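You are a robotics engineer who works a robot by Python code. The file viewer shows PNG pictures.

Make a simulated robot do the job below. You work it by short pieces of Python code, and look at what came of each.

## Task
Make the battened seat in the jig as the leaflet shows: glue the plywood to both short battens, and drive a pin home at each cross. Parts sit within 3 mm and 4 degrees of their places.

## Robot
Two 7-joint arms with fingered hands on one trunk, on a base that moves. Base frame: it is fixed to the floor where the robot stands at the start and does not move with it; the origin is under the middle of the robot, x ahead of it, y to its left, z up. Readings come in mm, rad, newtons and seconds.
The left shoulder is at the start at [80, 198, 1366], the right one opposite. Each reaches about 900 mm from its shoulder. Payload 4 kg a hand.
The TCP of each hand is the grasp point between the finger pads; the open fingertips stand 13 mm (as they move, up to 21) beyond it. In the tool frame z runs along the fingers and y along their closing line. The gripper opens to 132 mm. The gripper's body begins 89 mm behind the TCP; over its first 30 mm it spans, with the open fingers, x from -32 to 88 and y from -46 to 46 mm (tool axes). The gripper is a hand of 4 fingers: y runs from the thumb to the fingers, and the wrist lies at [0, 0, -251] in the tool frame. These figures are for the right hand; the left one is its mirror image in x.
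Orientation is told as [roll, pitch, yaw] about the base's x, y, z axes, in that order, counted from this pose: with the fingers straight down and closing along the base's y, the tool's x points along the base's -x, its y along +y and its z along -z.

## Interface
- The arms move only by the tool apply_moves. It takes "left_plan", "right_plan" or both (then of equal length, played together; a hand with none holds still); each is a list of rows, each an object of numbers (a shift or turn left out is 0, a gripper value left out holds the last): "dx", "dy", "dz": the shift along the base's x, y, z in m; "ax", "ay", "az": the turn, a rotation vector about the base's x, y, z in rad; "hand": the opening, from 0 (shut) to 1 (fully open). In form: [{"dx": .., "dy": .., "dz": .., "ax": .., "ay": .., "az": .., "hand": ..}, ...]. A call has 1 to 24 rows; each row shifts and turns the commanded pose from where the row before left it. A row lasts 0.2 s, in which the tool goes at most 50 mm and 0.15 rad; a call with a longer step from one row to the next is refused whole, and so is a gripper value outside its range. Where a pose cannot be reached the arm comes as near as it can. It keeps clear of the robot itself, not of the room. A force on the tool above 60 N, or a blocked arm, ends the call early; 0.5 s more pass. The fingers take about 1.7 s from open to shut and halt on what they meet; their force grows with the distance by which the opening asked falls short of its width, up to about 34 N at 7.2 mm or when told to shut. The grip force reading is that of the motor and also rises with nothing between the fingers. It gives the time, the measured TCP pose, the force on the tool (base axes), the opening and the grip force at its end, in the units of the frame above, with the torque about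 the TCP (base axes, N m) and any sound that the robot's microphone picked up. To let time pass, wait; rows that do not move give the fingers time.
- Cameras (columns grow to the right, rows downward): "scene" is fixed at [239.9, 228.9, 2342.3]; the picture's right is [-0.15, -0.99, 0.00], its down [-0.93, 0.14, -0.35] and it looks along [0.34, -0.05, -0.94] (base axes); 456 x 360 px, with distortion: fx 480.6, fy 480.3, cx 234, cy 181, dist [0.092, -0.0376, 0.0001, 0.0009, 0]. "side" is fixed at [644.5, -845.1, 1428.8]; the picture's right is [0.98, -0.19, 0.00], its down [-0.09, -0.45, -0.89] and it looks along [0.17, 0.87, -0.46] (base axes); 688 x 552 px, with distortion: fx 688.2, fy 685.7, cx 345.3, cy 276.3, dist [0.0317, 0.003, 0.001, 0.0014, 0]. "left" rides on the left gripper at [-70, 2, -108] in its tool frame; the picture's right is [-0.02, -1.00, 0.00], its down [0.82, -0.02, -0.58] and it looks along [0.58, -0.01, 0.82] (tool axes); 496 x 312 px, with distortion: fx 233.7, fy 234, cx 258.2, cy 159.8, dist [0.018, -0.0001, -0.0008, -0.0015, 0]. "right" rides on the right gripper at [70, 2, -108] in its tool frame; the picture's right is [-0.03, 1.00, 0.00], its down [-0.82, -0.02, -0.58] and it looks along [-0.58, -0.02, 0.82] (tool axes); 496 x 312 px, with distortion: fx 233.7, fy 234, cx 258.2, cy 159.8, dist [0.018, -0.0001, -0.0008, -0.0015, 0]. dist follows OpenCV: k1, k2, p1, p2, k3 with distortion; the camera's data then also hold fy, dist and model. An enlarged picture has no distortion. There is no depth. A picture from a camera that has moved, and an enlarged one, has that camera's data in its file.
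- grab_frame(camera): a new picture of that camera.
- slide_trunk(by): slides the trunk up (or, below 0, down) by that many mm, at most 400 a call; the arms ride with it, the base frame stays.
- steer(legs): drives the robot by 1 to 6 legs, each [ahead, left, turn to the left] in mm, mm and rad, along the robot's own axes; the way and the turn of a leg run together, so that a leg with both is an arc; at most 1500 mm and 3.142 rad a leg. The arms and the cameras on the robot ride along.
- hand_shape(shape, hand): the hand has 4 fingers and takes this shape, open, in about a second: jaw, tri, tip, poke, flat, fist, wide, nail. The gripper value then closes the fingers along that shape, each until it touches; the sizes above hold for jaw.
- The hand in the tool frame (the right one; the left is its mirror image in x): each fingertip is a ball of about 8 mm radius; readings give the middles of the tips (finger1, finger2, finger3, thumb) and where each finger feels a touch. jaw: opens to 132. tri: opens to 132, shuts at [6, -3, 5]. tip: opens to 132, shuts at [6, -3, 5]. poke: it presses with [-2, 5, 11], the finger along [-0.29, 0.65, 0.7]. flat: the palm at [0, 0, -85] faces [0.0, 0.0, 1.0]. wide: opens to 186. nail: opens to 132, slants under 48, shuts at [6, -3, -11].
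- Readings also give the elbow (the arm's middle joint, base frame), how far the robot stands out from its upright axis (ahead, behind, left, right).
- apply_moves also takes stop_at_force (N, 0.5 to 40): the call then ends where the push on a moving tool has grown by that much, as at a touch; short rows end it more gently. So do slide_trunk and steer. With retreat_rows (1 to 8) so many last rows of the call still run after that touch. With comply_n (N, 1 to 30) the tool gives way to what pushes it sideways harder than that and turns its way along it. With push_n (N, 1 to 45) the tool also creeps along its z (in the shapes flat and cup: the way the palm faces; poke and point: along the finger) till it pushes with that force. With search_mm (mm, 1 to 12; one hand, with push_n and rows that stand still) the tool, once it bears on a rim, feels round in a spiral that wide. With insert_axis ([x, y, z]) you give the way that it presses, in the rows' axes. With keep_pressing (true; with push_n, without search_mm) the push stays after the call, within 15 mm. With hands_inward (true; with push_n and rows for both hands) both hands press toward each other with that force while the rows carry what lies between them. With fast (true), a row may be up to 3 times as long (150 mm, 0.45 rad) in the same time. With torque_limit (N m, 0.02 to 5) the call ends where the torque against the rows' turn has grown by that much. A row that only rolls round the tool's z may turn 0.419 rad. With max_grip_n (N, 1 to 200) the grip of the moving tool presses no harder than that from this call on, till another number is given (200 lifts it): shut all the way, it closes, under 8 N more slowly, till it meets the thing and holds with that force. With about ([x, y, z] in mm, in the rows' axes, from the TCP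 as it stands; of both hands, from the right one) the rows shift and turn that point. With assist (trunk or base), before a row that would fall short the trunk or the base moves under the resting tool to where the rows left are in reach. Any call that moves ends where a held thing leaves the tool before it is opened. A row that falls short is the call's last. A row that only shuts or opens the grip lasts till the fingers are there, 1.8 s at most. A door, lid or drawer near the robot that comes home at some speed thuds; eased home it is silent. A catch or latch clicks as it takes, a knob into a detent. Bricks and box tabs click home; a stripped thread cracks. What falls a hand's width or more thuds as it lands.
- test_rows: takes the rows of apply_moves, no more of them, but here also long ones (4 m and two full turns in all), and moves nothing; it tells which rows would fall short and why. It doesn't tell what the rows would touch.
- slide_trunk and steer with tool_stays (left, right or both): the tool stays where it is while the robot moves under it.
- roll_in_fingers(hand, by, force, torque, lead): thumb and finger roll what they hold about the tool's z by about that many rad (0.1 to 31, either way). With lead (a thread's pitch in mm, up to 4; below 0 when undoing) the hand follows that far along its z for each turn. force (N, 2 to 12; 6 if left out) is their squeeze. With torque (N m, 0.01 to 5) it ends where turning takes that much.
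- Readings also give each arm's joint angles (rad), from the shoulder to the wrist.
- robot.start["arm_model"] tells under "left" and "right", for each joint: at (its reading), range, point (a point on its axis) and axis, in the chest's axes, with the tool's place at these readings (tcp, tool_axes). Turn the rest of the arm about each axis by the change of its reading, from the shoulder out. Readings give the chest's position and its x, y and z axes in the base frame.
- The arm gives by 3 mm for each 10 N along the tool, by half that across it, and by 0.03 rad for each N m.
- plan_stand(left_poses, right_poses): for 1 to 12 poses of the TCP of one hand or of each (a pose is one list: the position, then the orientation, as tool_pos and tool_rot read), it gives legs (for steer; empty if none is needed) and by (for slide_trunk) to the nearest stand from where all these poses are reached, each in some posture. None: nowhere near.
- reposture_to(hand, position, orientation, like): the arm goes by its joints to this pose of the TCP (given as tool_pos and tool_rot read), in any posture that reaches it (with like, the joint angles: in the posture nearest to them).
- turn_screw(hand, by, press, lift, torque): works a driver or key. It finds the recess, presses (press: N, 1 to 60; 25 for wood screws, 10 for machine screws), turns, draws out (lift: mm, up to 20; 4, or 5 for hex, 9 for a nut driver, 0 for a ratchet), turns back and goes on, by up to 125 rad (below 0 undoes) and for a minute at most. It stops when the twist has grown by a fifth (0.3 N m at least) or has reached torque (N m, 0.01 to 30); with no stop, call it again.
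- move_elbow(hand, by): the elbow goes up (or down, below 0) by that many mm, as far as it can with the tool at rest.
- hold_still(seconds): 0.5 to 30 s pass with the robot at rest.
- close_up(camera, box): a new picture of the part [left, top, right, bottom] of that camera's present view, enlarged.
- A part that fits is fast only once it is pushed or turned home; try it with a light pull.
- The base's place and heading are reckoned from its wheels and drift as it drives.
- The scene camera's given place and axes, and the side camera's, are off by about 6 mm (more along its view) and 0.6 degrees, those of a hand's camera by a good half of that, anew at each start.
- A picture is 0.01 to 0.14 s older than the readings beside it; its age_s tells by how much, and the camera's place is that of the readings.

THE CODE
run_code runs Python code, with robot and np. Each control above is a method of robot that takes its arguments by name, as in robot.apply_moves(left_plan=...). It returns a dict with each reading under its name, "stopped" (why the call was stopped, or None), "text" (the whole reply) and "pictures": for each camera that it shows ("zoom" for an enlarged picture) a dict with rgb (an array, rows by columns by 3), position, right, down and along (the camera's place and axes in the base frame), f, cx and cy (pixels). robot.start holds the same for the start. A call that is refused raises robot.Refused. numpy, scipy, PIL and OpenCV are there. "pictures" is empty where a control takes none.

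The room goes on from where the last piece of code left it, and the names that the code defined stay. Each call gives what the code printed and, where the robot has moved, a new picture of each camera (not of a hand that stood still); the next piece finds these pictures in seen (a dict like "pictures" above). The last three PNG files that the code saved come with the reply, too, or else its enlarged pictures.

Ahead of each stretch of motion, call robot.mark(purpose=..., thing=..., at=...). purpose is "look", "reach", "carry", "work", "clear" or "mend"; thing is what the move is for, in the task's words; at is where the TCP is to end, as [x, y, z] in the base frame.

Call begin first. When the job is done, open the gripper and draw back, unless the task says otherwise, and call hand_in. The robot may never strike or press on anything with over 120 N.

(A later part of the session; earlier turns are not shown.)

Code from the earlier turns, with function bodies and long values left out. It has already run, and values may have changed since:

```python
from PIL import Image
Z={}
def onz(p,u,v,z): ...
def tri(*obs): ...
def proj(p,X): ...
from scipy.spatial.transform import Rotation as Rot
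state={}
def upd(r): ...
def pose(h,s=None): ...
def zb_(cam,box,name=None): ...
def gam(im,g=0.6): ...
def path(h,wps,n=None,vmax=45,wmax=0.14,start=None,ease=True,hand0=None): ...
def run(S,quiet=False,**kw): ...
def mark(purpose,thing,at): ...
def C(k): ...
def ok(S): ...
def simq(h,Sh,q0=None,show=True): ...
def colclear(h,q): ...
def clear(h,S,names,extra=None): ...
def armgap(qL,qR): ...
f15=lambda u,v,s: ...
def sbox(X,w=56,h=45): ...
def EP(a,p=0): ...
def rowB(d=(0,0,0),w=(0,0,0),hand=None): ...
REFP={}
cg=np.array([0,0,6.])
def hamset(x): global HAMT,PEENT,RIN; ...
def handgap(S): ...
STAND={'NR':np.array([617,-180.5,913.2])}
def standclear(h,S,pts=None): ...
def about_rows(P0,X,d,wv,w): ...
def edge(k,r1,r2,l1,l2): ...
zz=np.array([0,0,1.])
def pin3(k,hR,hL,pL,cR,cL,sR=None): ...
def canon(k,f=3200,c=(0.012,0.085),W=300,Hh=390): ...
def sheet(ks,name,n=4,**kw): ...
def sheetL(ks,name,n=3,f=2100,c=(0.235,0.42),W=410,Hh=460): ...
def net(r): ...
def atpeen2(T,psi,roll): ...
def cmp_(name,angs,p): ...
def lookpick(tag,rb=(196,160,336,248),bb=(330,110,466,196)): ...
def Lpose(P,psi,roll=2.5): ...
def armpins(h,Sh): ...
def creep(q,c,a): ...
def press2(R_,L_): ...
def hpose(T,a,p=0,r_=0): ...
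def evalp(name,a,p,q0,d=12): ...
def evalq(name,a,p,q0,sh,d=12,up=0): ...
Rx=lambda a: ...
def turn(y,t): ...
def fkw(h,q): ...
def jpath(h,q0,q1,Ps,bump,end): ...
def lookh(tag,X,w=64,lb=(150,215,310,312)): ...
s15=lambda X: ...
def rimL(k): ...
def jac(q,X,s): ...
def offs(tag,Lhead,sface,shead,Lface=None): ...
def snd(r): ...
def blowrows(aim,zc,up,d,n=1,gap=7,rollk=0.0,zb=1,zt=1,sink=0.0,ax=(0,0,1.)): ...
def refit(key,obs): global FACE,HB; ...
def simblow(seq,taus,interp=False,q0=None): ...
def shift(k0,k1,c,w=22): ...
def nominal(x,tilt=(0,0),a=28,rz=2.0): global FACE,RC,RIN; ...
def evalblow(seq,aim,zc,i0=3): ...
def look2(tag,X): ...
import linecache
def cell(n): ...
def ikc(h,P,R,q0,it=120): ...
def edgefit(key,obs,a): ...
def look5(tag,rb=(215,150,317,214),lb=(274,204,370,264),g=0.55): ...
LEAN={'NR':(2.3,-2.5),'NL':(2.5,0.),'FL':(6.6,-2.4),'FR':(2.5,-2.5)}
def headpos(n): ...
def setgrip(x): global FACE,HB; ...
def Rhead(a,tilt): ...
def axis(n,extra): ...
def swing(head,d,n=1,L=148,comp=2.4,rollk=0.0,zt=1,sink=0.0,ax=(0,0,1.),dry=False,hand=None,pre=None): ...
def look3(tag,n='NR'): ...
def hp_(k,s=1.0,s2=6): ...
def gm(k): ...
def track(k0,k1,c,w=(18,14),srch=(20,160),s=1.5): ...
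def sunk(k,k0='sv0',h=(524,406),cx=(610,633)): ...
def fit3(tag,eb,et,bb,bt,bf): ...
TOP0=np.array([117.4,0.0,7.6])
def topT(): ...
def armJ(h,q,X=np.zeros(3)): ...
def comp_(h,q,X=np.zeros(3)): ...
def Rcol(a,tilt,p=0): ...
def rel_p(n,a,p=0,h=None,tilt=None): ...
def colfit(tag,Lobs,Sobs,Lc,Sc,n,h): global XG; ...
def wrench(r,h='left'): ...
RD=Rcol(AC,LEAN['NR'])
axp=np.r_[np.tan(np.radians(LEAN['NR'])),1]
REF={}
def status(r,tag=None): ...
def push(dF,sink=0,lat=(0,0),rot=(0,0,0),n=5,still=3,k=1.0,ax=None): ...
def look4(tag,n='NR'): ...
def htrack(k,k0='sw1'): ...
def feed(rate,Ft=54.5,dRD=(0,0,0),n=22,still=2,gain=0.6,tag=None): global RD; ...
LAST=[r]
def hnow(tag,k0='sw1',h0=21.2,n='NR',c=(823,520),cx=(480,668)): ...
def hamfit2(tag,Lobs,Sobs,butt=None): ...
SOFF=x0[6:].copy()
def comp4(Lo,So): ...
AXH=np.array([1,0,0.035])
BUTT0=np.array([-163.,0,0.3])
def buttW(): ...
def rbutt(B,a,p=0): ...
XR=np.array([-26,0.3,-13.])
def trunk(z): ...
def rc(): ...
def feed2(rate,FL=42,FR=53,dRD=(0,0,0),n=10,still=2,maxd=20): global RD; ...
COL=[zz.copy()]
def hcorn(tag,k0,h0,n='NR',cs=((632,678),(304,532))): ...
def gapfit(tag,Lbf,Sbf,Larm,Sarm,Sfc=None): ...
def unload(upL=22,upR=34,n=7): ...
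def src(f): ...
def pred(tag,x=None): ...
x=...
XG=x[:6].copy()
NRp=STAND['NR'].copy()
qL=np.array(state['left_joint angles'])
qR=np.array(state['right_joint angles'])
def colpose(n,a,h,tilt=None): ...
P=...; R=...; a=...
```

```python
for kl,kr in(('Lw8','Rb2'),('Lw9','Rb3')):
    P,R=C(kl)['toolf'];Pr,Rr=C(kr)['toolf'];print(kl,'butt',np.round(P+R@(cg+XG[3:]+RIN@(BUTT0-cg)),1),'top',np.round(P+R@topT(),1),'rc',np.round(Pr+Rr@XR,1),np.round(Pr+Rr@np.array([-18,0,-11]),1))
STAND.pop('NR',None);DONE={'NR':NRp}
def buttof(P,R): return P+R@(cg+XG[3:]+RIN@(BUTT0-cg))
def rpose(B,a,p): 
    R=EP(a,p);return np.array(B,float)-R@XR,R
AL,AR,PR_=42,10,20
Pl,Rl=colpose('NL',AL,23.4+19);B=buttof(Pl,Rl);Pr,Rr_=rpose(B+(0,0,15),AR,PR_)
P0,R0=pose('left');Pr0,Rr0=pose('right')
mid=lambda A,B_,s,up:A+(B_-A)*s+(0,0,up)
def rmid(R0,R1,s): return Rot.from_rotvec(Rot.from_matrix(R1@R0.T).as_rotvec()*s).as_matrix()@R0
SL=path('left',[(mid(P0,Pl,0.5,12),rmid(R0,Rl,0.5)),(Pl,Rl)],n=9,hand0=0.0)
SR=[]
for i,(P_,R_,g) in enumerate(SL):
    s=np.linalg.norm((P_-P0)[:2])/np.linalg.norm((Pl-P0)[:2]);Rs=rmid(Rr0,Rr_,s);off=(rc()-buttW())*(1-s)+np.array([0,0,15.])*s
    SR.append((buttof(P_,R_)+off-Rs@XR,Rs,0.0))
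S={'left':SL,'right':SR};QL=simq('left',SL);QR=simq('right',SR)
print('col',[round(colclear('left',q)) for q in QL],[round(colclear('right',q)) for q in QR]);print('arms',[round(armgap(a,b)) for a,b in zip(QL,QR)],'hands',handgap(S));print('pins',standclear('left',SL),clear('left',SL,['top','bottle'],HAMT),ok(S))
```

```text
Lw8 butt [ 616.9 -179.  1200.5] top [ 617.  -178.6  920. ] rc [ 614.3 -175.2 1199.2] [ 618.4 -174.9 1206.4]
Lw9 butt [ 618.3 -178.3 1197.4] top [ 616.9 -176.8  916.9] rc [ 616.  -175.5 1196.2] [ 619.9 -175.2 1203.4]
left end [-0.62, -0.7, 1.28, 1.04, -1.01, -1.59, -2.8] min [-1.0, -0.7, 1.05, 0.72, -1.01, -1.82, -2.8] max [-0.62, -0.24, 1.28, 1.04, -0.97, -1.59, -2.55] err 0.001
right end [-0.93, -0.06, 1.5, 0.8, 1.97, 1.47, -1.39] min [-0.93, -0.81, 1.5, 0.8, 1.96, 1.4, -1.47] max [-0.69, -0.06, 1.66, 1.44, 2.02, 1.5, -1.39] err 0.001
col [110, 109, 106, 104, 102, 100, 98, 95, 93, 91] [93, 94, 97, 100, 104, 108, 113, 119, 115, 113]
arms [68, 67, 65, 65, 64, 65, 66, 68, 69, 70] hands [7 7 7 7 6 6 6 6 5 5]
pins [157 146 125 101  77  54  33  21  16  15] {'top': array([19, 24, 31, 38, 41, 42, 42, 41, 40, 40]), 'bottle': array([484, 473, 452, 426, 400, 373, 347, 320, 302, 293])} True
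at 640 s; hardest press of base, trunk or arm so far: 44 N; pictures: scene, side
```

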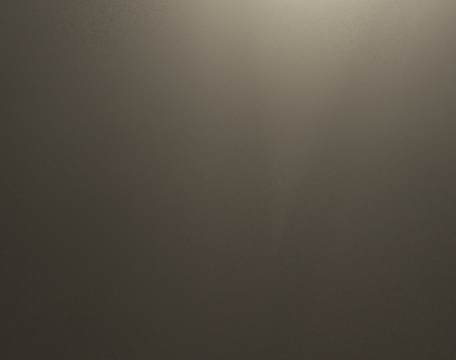

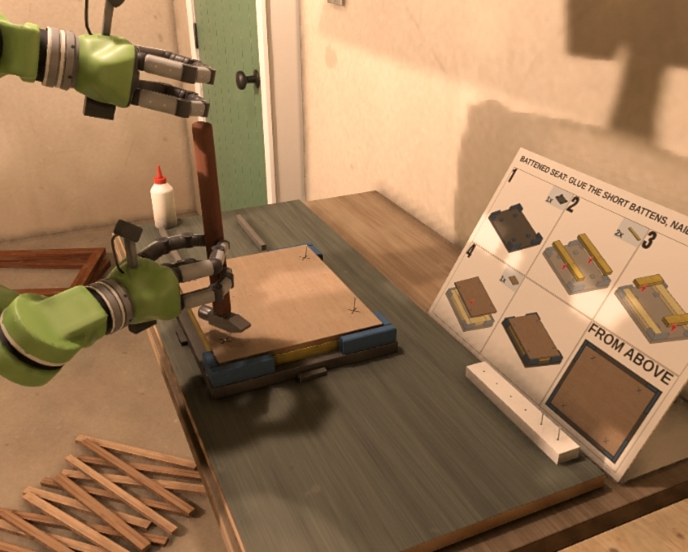

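```python
mark('carry','hammer to the near left pin',Pl)
r=run(S);LAST[0]=r
lookh('a0',STAND['NL']+(0,0,32),w=60,lb=(160,195,340,304));pred('a0')
for nm,X in(('cross',STAND['NL']),('head',headpos('NL'))): print(nm,np.round((proj(C('La0'),X)+0.5)*2.5),np.round((proj(C('sa0'),X+SOFF)+0.5)*1.5))
```

```text
t 643.4 stopped None
left [ 621.83   15.1  1062.9 ] rpy [ 37.47 -84.57   3.01] F [-0.56 -0.17 -2.7 ] T [-0.01, -0.03, 0.01] gap 20.6 grip 34.3 q [-0.627, -0.696, 1.286, 1.016, -1.012, -1.599, -2.777]
right [ 655.13   25.61 1269.8 ] rpy [   0.4    70.07 -169.51] F [-0.29  0.9  -0.1 ] T [-0.01, 0.0, -0.03] gap 0.3 grip 6.0 q [-0.93, -0.049, 1.419, 0.89, 1.965, 1.489, -1.415]
  > left_touch: [[-18.6, 13.2, 4.0], [17.6, 10.7, 4.1], [18.6, -12.1, 3.7], [-18.7, -9.8, 3.5]]
  > left joints allow a turn about the tool's z of: [0.349, -5.934]
  > right joints allow a turn about the tool's z of: [4.712, -1.571]
  > hardest press of base, trunk or arm so far: 44 N
  > stops so far: 3
eb [1025.  230.] [991. 249.]
bb [852. 190.] [781. 118.]
bt [866. 332.] [657. 194.]
et [1053.  372.] [869. 327.]
bf [858. 431.] [675. 401.]
cross [675. 542.] [562. 740.]
head [674. 453.] [547. 516.]
at 643 s; hardest press of base, trunk or arm so far: 44 N; pictures: scene, right, left, side, z2.png, z3.png
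```

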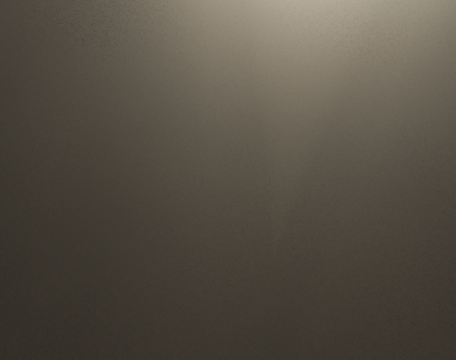

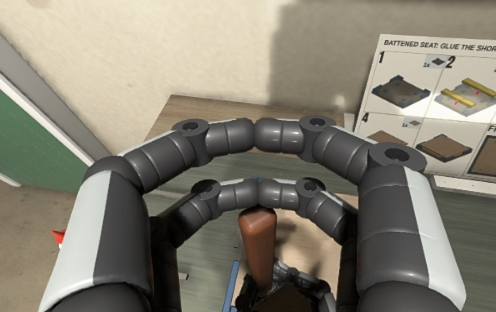

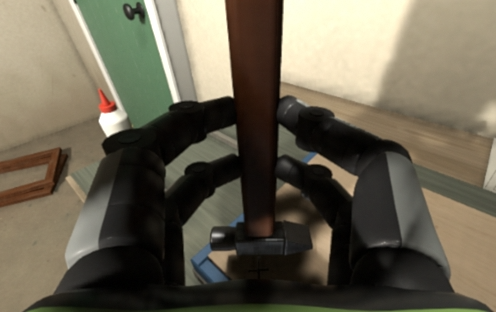

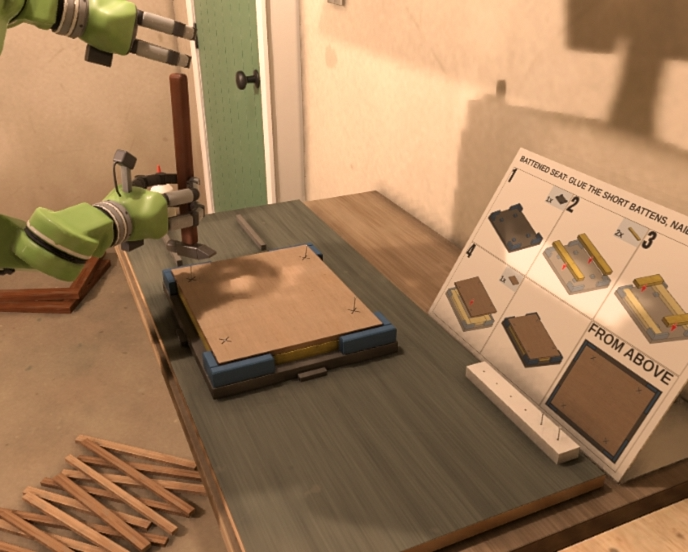

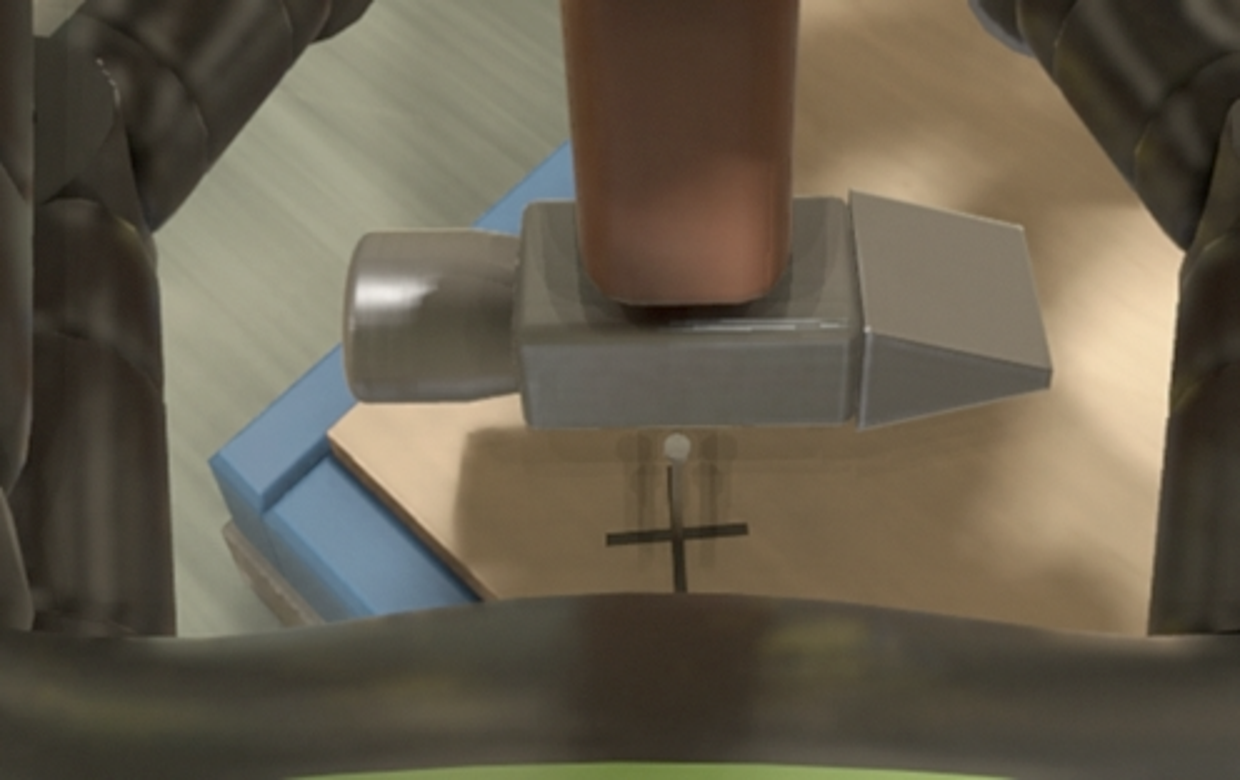

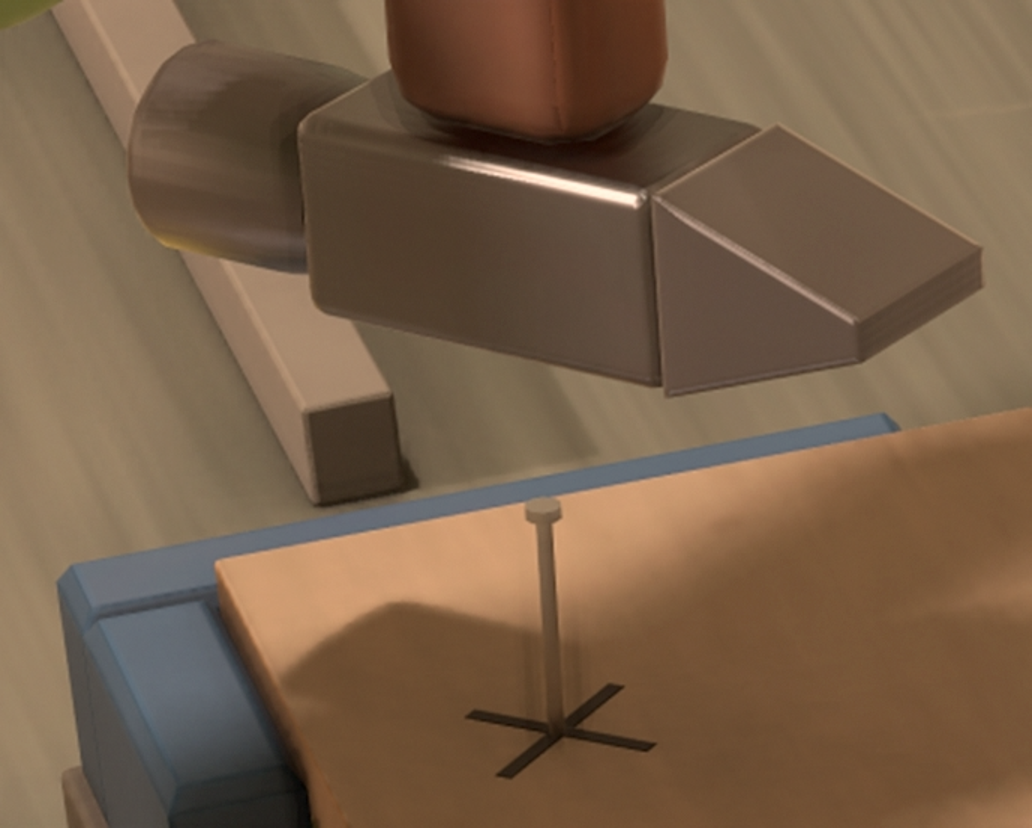

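```python
def aim(tag,Lobs,Sobs,Lp,Sp,Lc,Sc):
    global XG
    x=hamfit2(tag,Lobs,Sobs);XG=x[:6].copy();setgrip(XG);ql,qs=C('L'+tag),C('s'+tag);P,R=ql['toolf'];Rw=R@RIN
    T=np.mean([tri((ql,*f15(*Lobs[k],2.5)),(qs,*f15(*Sobs[k],1.5)))[0]+Rw@(TOP0-REFP[k]) for k in Sobs],0)
    hd,e1=tri((ql,*f15(*Lp,2.5)),(qs,*f15(*Sp,1.5)));ft,e2=tri((ql,*f15(*Lc,2.5)),(qs,*f15(*Sc,1.5)));d=hd-ft
    print('top',np.round(T,1),'pin head',np.round(hd,1),e1,'foot',np.round(ft,1),e2,'height %.1f'%d[2],'lean',np.round(np.degrees(d[:2]/d[2]),1));o=hd-T
    print('head - top',np.round(o,1),'in hammer axes',np.round(Rw.T@o,1),'handle tilt',np.round(np.degrees(-(Rw@AXH)[:2]),1));return o
o=aim('a0',dict(eb=(1021,227),bb=(851,190),bt=(866,331),et=(1050,372),bf=(860,429)),dict(eb=(981,247),bb=(778,125),bt=(654,195),et=(859,321),bf=(666,396)),(677,445),(542,506),(677,535),(556,731))
Z['Ra0']=zb_('right',[190,150,330,238]);Image.fromarray(gam(Z['Ra0']['rgb'],0.7)).resize((1240,780),Image.BICUBIC).save('z2.png')
print(np.round(buttW(),1),np.round(rc(),1),(proj(C('Ra0'),buttW())+0.5)*2.5,(proj(C('Ra0'),rc())+0.5)*2.5)
for k in('Rb2','Rb3'):
    Image.fromarray(gam(Z[k]['rgb'],0.7)).resize((1240,780),Image.BICUBIC).save('z3.png' if k=='Rb3' else 'z1.png')
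```

```text
rot [-1.5 -0.3 -2. ] t [-11.8   0.2   0.8] side off [-1.   0.6 -1.4] res 3.05 column tilt [3.8 1.6] top [621.5  17.3 956.7]
top [621.   17.4 956. ] pin head [619.9  18.5 937. ] [0.9, 0.9] foot [618.8  18.7 913.4] [1.0, 1.0] height 23.6 lean [ 2.6 -0.4]
head - top [ -1.1   1.1 -19. ] in hammer axes [19.   1.1  1.3] handle tilt [2.3 0.2]
[ 634.7   20.4 1237.1] [ 634.4   21.6 1249.8] [637.37 573.9 ] [617.82 499.64]
at 643 s; hardest press of base, trunk or arm so far: 44 N; pictures: z2.png, z1.png, z3.png
```

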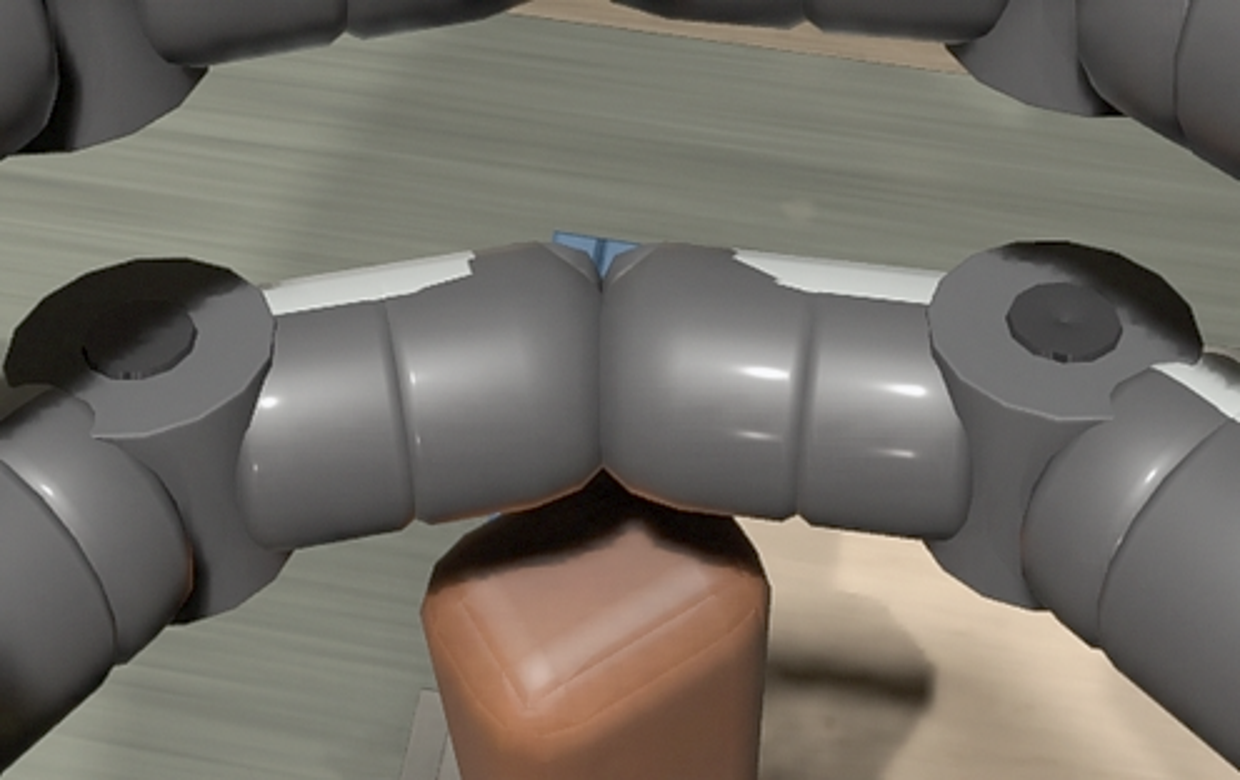

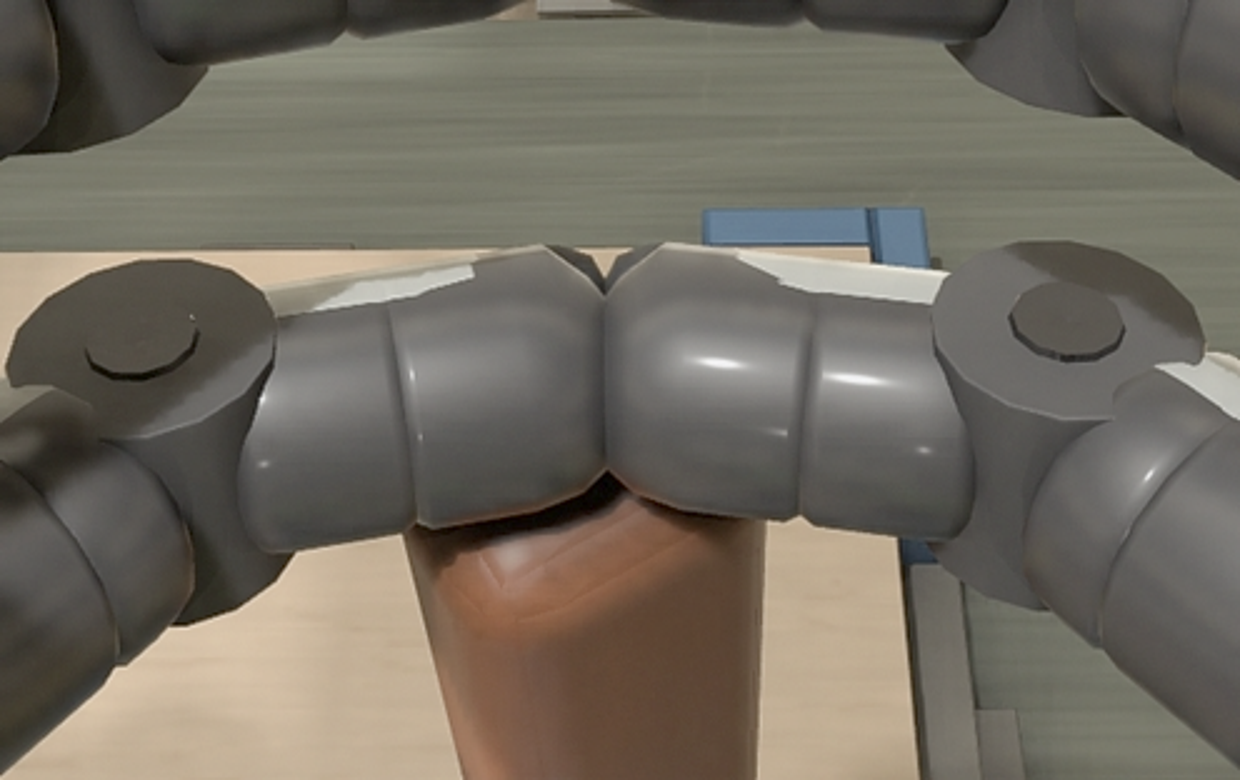

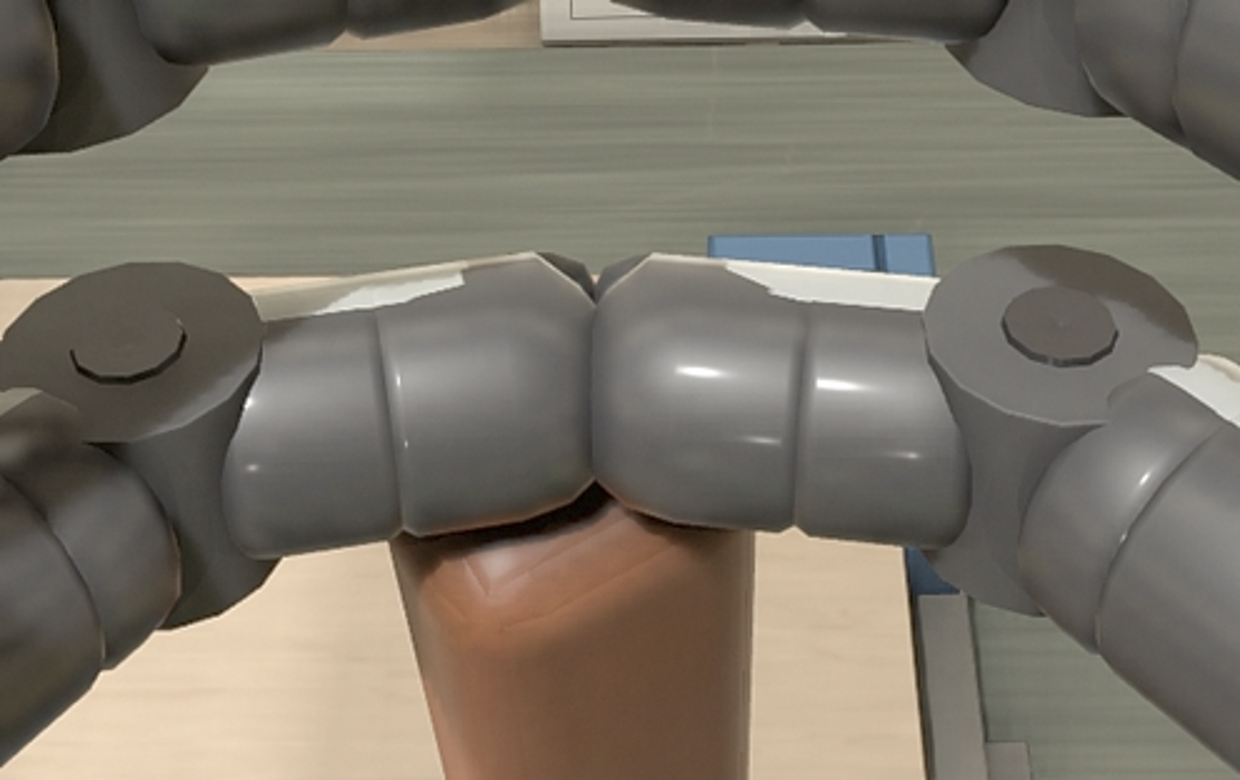

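```python
def buttfit(tag,c1,c3,z=None):
    q=C(tag);z=buttW()[2]-1.0 if z is None else z;a,b=[onz(q,*f15(*uv,2.5),z) for uv in(c1,c3)];c=(a+b)/2;print('butt by right camera',np.round(c,1),'diag %.1f'%np.linalg.norm(a-b),'by left',np.round(buttW(),1),'rc',np.round(rc(),1));return c
Bc=buttfit('Ra0',(462,600),(718,590))
def touch(n,o,Bc,a,gapR=3.0,over=3.0):
    global RD,axp
    axp=np.r_[np.tan(np.radians(LEAN[n])),1];P,R=pose('left');Xt=P+R@topT()
    hnow_=-(R@RIN@AXH);hnow_/=np.linalg.norm(hnow_);ax=axp/np.linalg.norm(axp);wv=np.cross(hnow_,ax);RD=Rot.from_rotvec(wv).as_matrix()@R;COL[0]=ax.copy()
    w=[0.2,0.32,0.3,0.18]
    L=about_rows(P,Xt,o+axp*1.0,wv,w)+[rowB(-axp*x_*(1+over)) for x_ in(0.4,0.4,0.2)]+[rowB()]*3
    Bn=Xt+o+Rot.from_rotvec(wv).apply(Bc-Xt);REF['B']=Bn[:2].copy();REF['P']=Xt+o-RD@topT()
    dR=Bn+ax*gapR-rc();Rr=[rowB((dR+axp*1.0)*x_) for x_ in w]+[rowB(-axp*x_) for x_ in(0.4,0.4,0.2)]+[rowB()]*3
    print('turn',np.round(np.degrees(wv),2),'left',np.round(o,1),'right',np.round(dR,1));return L,Rr
LEAN['NL']=(2.55,-0.2)
L,Rr=touch('NL',o,Bc,AL)
mark('work','drive the near left pin home by a steady push with the hammer',REF['P']-axp*22)
r=upd(robot.apply_moves(left_plan=L,right_plan=Rr));LAST[0]=r;status(r);print('right',wrench(r,'right')[0],rc()-np.r_[REF['B'],buttW()[2]])
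def look5(tag,n):
    Z['L'+tag]=zb_('left',[160,195,340,304]);Z['s'+tag]=zb_('side',sbox(STAND[n]+(0,0,20),60,48))
    a=np.array(Image.fromarray(gam(Z['L'+tag]['rgb'],0.75)).resize((1240,780),Image.BICUBIC))[120:600,200:1160]
    b=np.array(Image.fromarray(gam(Z['s'+tag]['rgb'],0.8)).resize((1032,828),Image.BICUBIC))[160:760,72:1032]
    Image.fromarray(np.vstack([a,b])).save('z2.png')
look5('a1','NL')
```

```text
butt by right camera [ 633.1   23.5 1236.1] diag 17.6 by left [ 634.7   20.4 1237.1] rc [ 634.4   21.6 1249.8]
turn [ 0.45  0.17 -0.02] left [ -1.1   1.1 -19. ] right [ -1.5   0.9 -29.7]
t 645.4 None F [0.2 0.2 5. ] dir deg [1.3 1.8] Tgrip [0.03 0.03 0.02] rot err [ 0.3  -0.01 -0.02] P-ref [-0.6 -0.9 -1.6] gap 20.6 grip 34.2
right [ 0.08  0.01 -0.27] [-0.15 -0.8   3.88]
at 645 s; hardest press of base, trunk or arm so far: 44 N; pictures: scene, right, left, side, z2.png
```

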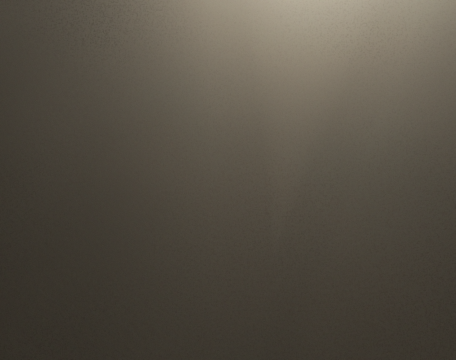

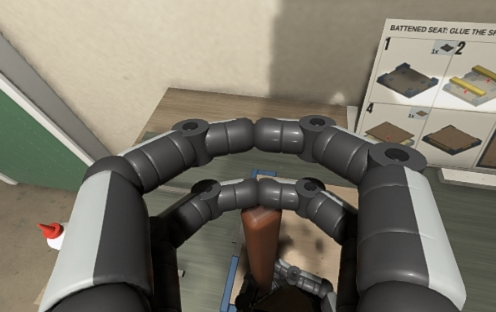

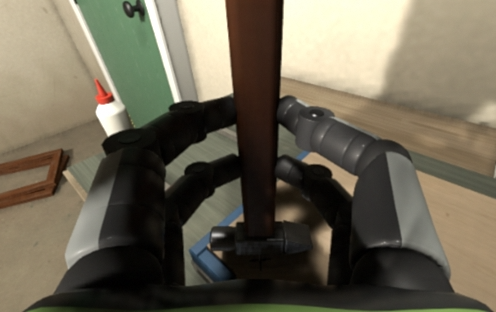

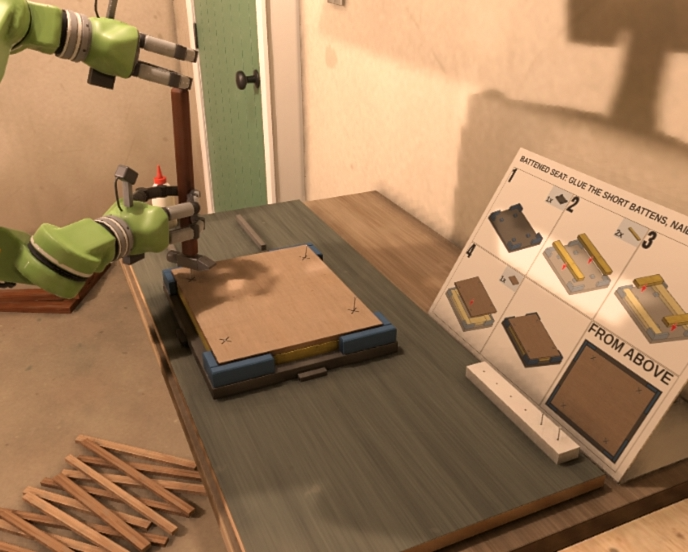

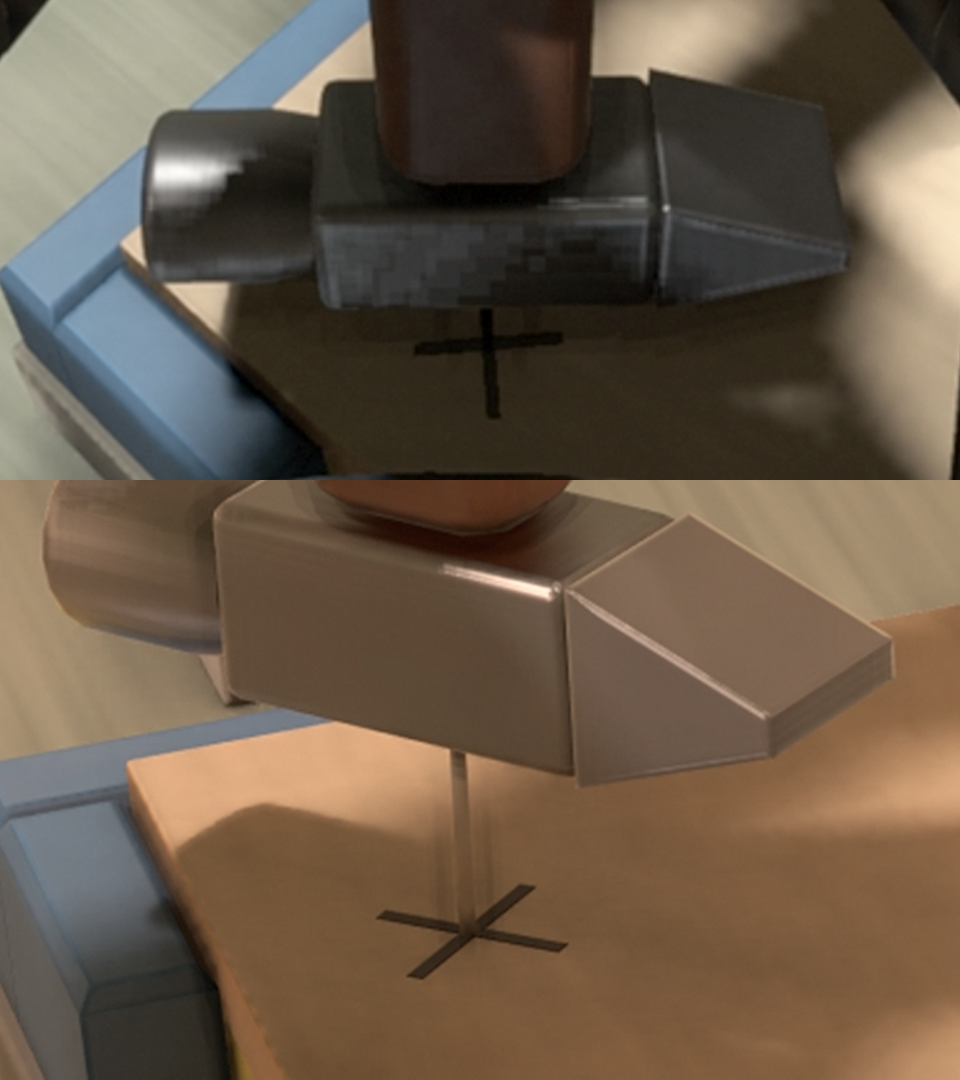

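```python
def feed3(rate,FL=42,FR=53,dRD=(0,0,0),n=10,still=2,maxd=20,gR=0,latk=0.47,latL=(0,0)):
    global RD
    r=LAST[0];F,T=wrench(r);F2,_=wrench(r,'right');P,R=pose('left');e=Rot.from_matrix(R@RD.T).as_rotvec()
    wd=np.radians(dRD);RD=Rot.from_rotvec(wd).as_matrix()@RD;col=COL[0].copy();COL[0]=Rot.from_rotvec(wd).apply(col)
    Cm,Cw=comp_('left',np.array(state['left_joint angles']));C2,_=comp_('right',np.array(state['right_joint angles']),XR)
    dL=float(np.clip(FL-F@col,-maxd,maxd));dR=float(np.clip(FR-F2@col,-maxd,maxd));tR,tw=trunk(1210);tL,_=trunk(1020)
    Fw=F+(0,0,2.65);lat=(Fw-col*(Fw@col))[:2];eb=REF['B']-rc()[:2]
    l1=-Cm@col*dL-tL*(dL+dR)+np.r_[lat*latk+latL,0];w1=-Cw@col*dL-tw*(dL+dR)-0.6*e
    r1=-C2@col*dR-tR*(dL+dR)+np.r_[np.clip(eb*0.6,-3,3),0]-col*gR
    s=-axp/np.linalg.norm(axp)*rate*0.2*(n+still);l2=s+np.cross(wd,col*topT()[0]);r2=s+np.cross(wd,col*280);REF['B']=REF['B']+r2[:2];REF['P']=REF['P']+np.r_[l2[:2],0]
    p1=np.zeros(n);m=min(n,6);p1[:m]=np.sin(np.pi*(np.arange(m)+0.5)/m);p1/=p1.sum()
    r=upd(robot.apply_moves(left_plan=[rowB(l1*a+l2/n,w1*a+wd/n) for a in p1]+[rowB()]*still,right_plan=[rowB(r1*a+r2/n) for a in p1]+[rowB()]*still));LAST[0]=r
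    F,T=wrench(r);F2,_=wrench(r,'right');P,R=pose('left');Sm=F+F2+(0,0,2.65);Tg=T-np.cross(R@np.array([0,0,4.5])/1000,F)
    print('t',r['t'],r['stopped'],'L',np.round(F,1),'R',np.round(F2,1),'sum',np.round(Sm,1),'dir',np.round(np.degrees(Sm[:2]/Sm[2]),1),'Tg',np.round(Tg,2),'rot',np.round(np.degrees(Rot.from_matrix(R@RD.T).as_rotvec()),1),'P-ref',np.round(P-REF['P'],1),'butt',np.round(rc()-np.r_[REF['B'],0],1));return r
r=feed3(0,FL=25,FR=0,n=5,gR=3.0,latk=0);print(np.round(rc()-buttW(),1))
look5('a2','NL')
```

```text
t 647.5 None L [ 1.8  0.6 21.7] R [-0.2  0.4  0.9] sum [ 1.6  1.  25.2] dir [3.7 2.3] Tg [ 0.07 -0.01 -0.02] rot [-0.   0.2 -0.1] P-ref [-0.5  1.3 -1.9] butt [   3.1    0.4 1217.4]
[1.2 2.  1.4]
at 648 s; hardest press of base, trunk or arm so far: 44 N; pictures: scene, right, left, side, z2.png
```

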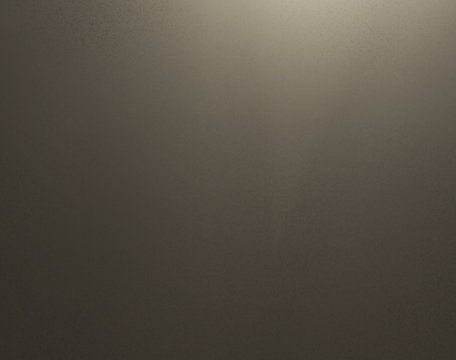

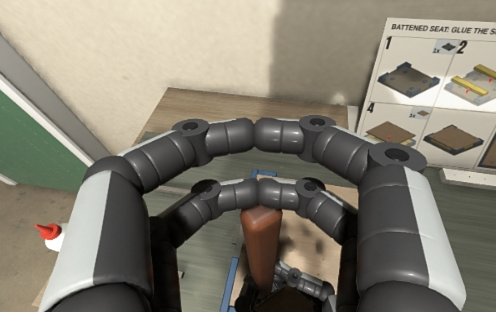

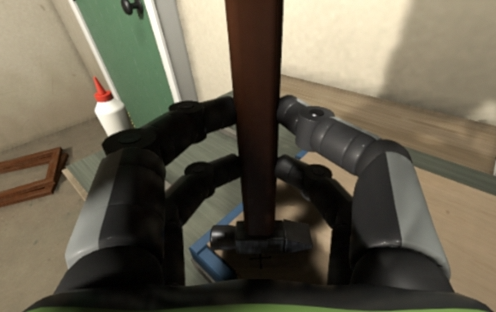

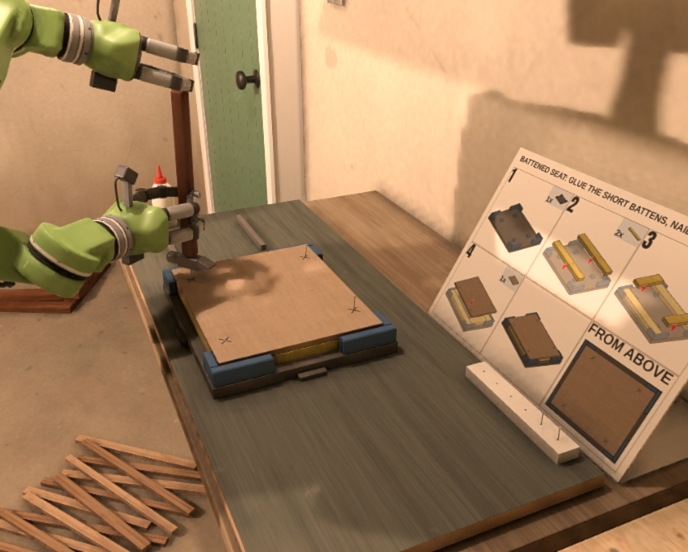

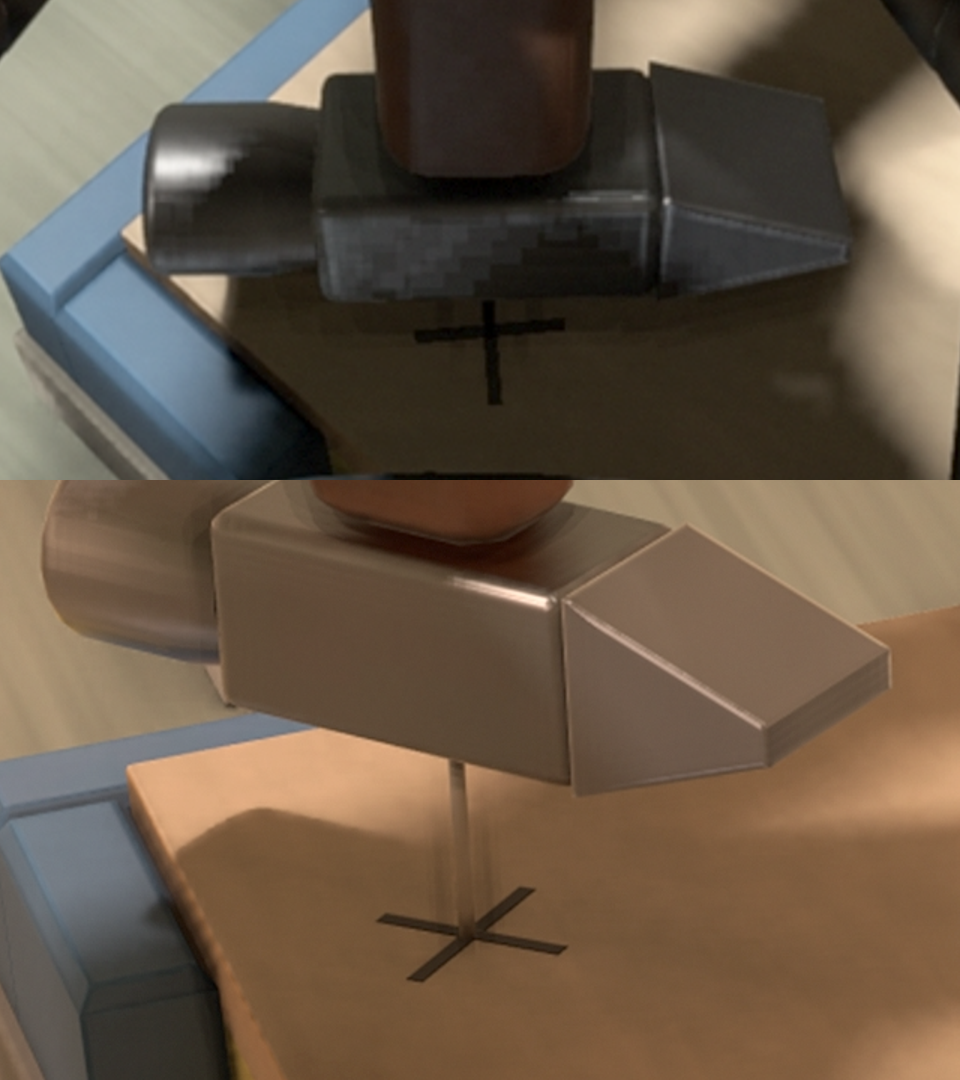

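```python
print(state['chest position'],state['chest axes'],state['trunk travel left (down, up)'],state['left_joint angles'],state['right_joint angles'])
for k in('La0','La1','La2'): print(k,np.round(Z[k]['tool'][0],1),np.round(C(k)['toolf'][0],1))
Z['Ra2']=zb_('right',[190,150,330,238]);Image.fromarray(gam(Z['Ra2']['rgb'],0.7)).resize((1240,780),Image.BICUBIC).save('z3.png')
print((proj(C('Ra2'),buttW())+0.5)*2.5,(proj(C('Ra2'),rc())+0.5)*2.5)
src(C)
```

```text
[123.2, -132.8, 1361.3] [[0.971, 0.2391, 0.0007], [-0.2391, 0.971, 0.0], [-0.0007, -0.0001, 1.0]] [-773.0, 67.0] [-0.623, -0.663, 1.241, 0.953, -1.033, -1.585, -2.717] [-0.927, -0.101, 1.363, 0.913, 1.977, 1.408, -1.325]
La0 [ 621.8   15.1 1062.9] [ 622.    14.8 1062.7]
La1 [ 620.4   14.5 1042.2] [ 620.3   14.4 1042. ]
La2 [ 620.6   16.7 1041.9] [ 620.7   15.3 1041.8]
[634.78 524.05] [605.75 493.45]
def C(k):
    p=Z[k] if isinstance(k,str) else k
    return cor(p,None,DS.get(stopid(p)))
at 648 s; hardest press of base, trunk or arm so far: 44 N; pictures: z3.png
```

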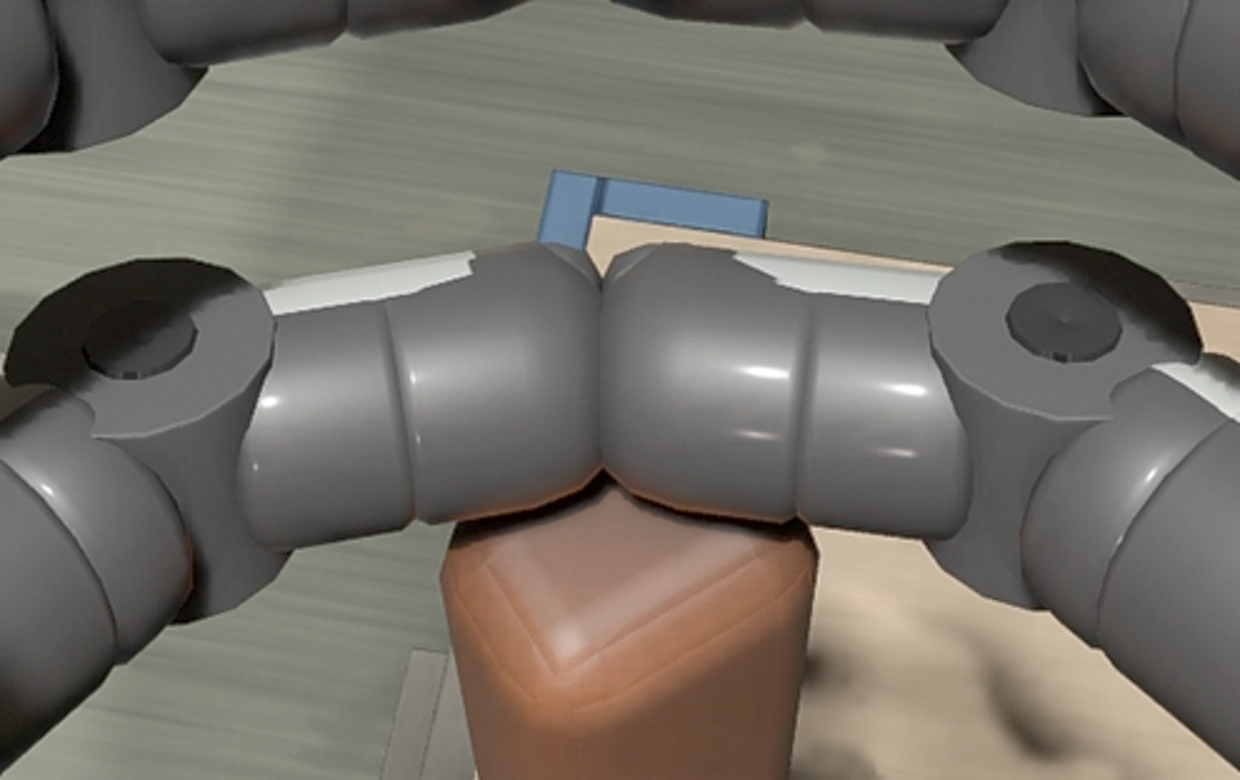

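```python
REF['B']=REF['B']+(-1.0,0)
r=feed3(0.3,FL=38,FR=12,n=6,gR=2.7,latk=0.3);print(np.round(rc()-buttW(),1))
look5('a3','NL');Z['Ra3']=zb_('right',[190,150,330,238]);Image.fromarray(gam(Z['Ra3']['rgb'],0.7)).resize((620,390),Image.BICUBIC).save('z3.png')
```

```text
t 649.2 None L [ 0.4  1.1 33.5] R [ 1.9 -0.4 16.6] sum [ 2.3  0.7 52.8] dir [2.5 0.8] Tg [ 0.07 -0.05 -0.02] rot [0.3 0.1 0.3] P-ref [-1.9 -0.3 -2.8] butt [   0.8   -1.2 1214.6]
[-0.3  3.  -0.6]
at 649 s; hardest press of base, trunk or arm so far: 44 N; pictures: scene, left, side, z2.png, z3.png
```

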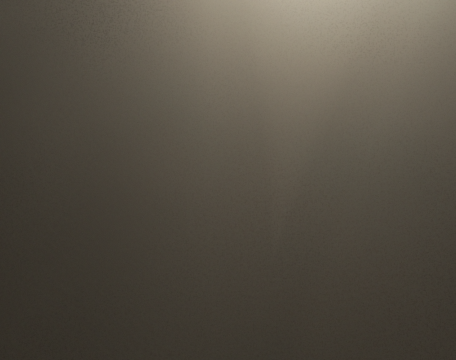

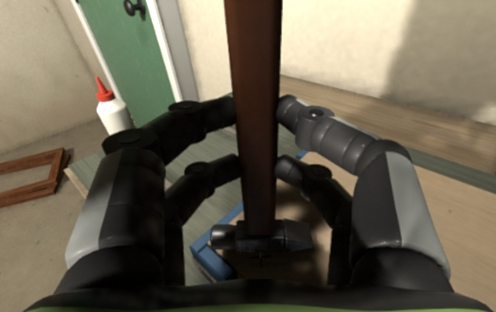

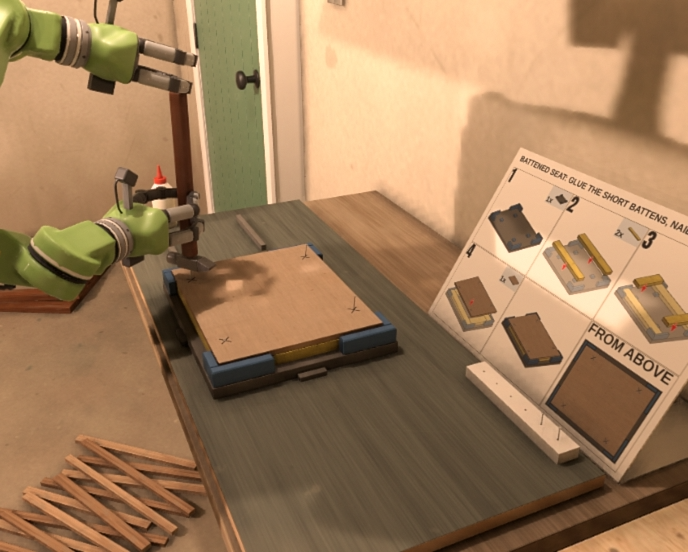

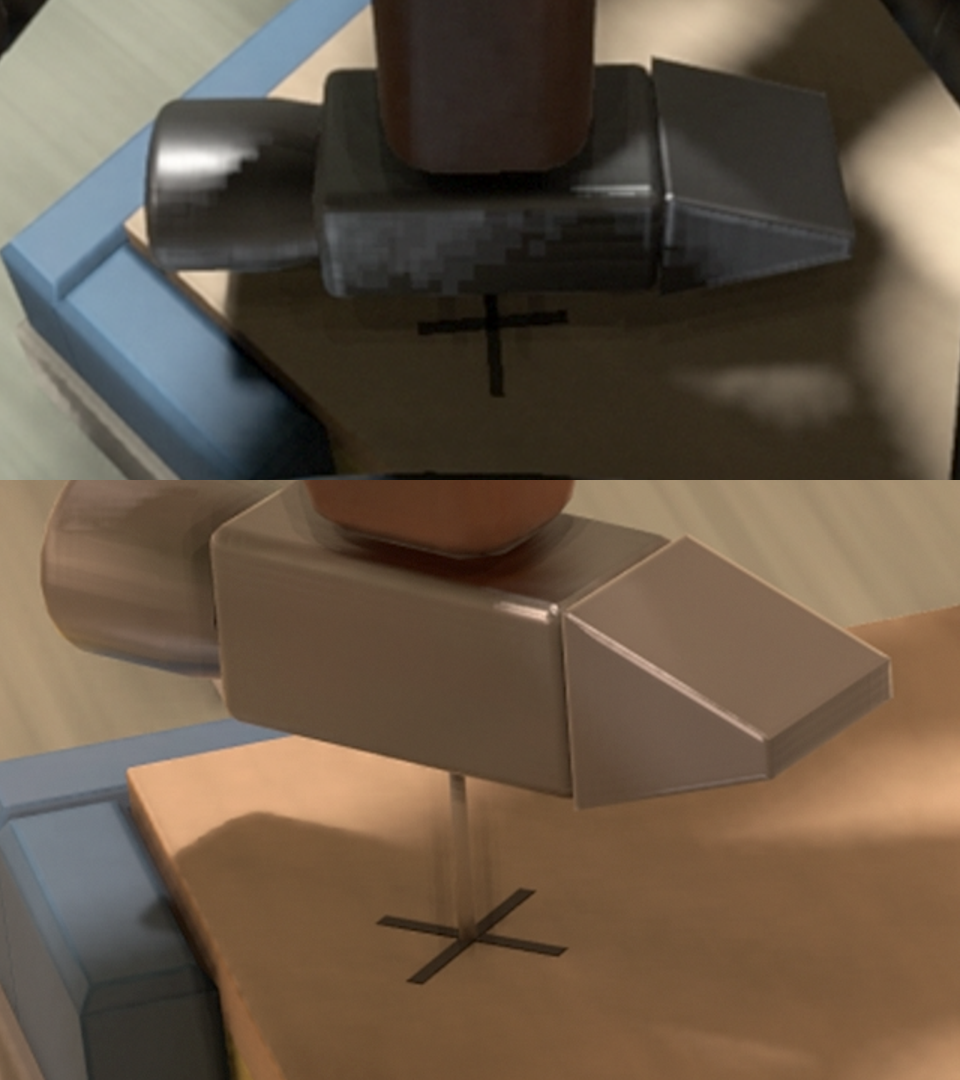

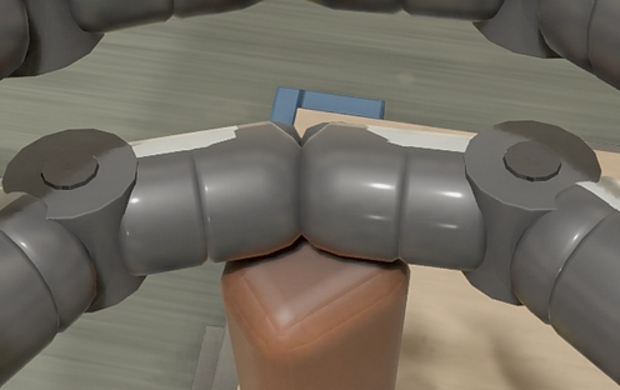

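```python
def hside(tag,n,k0,h0,cs,ppm,cx=None):
    Z['s'+tag]=zb_('side',sbox(STAND[n]+(0,0,20),60,48));o=[track(k0,'s'+tag,c,w=(16,16),srch=(24,170)) for c in cs]
    b=np.zeros(2) if cx is None else track(k0,'s'+tag,cx,w=(14,12),srch=(10,10))[0]
    h=h0-(np.median([a[1] for a,_ in o])-b[1])/ppm;print('   height %.2f'%h,[(np.round(a,1).tolist(),round(float(s),2)) for a,s in o],np.round(b,1));return h
CS=((653,465),(843,400),(962,325));CX=(490,655)
r=feed3(0.7,FL=38,FR=30,n=12,latk=0.3);h=hside('a4','NL','sa1',23.5,CS,9.55,CX)
look5('a4','NL')
```

```text
t 652.1 None L [-0.4  1.4 34.2] R [ 3.2 -0.4 25.3] sum [ 2.8  1.  62.2] dir [2.6 0.9] Tg [-0.05 -0.08 -0.01] rot [ 0.1  0.5 -0.1] P-ref [-1.7 -0.6 -7.4] butt [   2.7   -0.7 1210.9]
   height 18.19 [([0.4, 56.7], 0.96), ([-1.2, 56.8], 0.96), ([-1.0, 55.7], 0.88)] [-0.4  5.9]
at 652 s; hardest press of base, trunk or arm so far: 44 N; pictures: scene, right, left, side, z2.png
```

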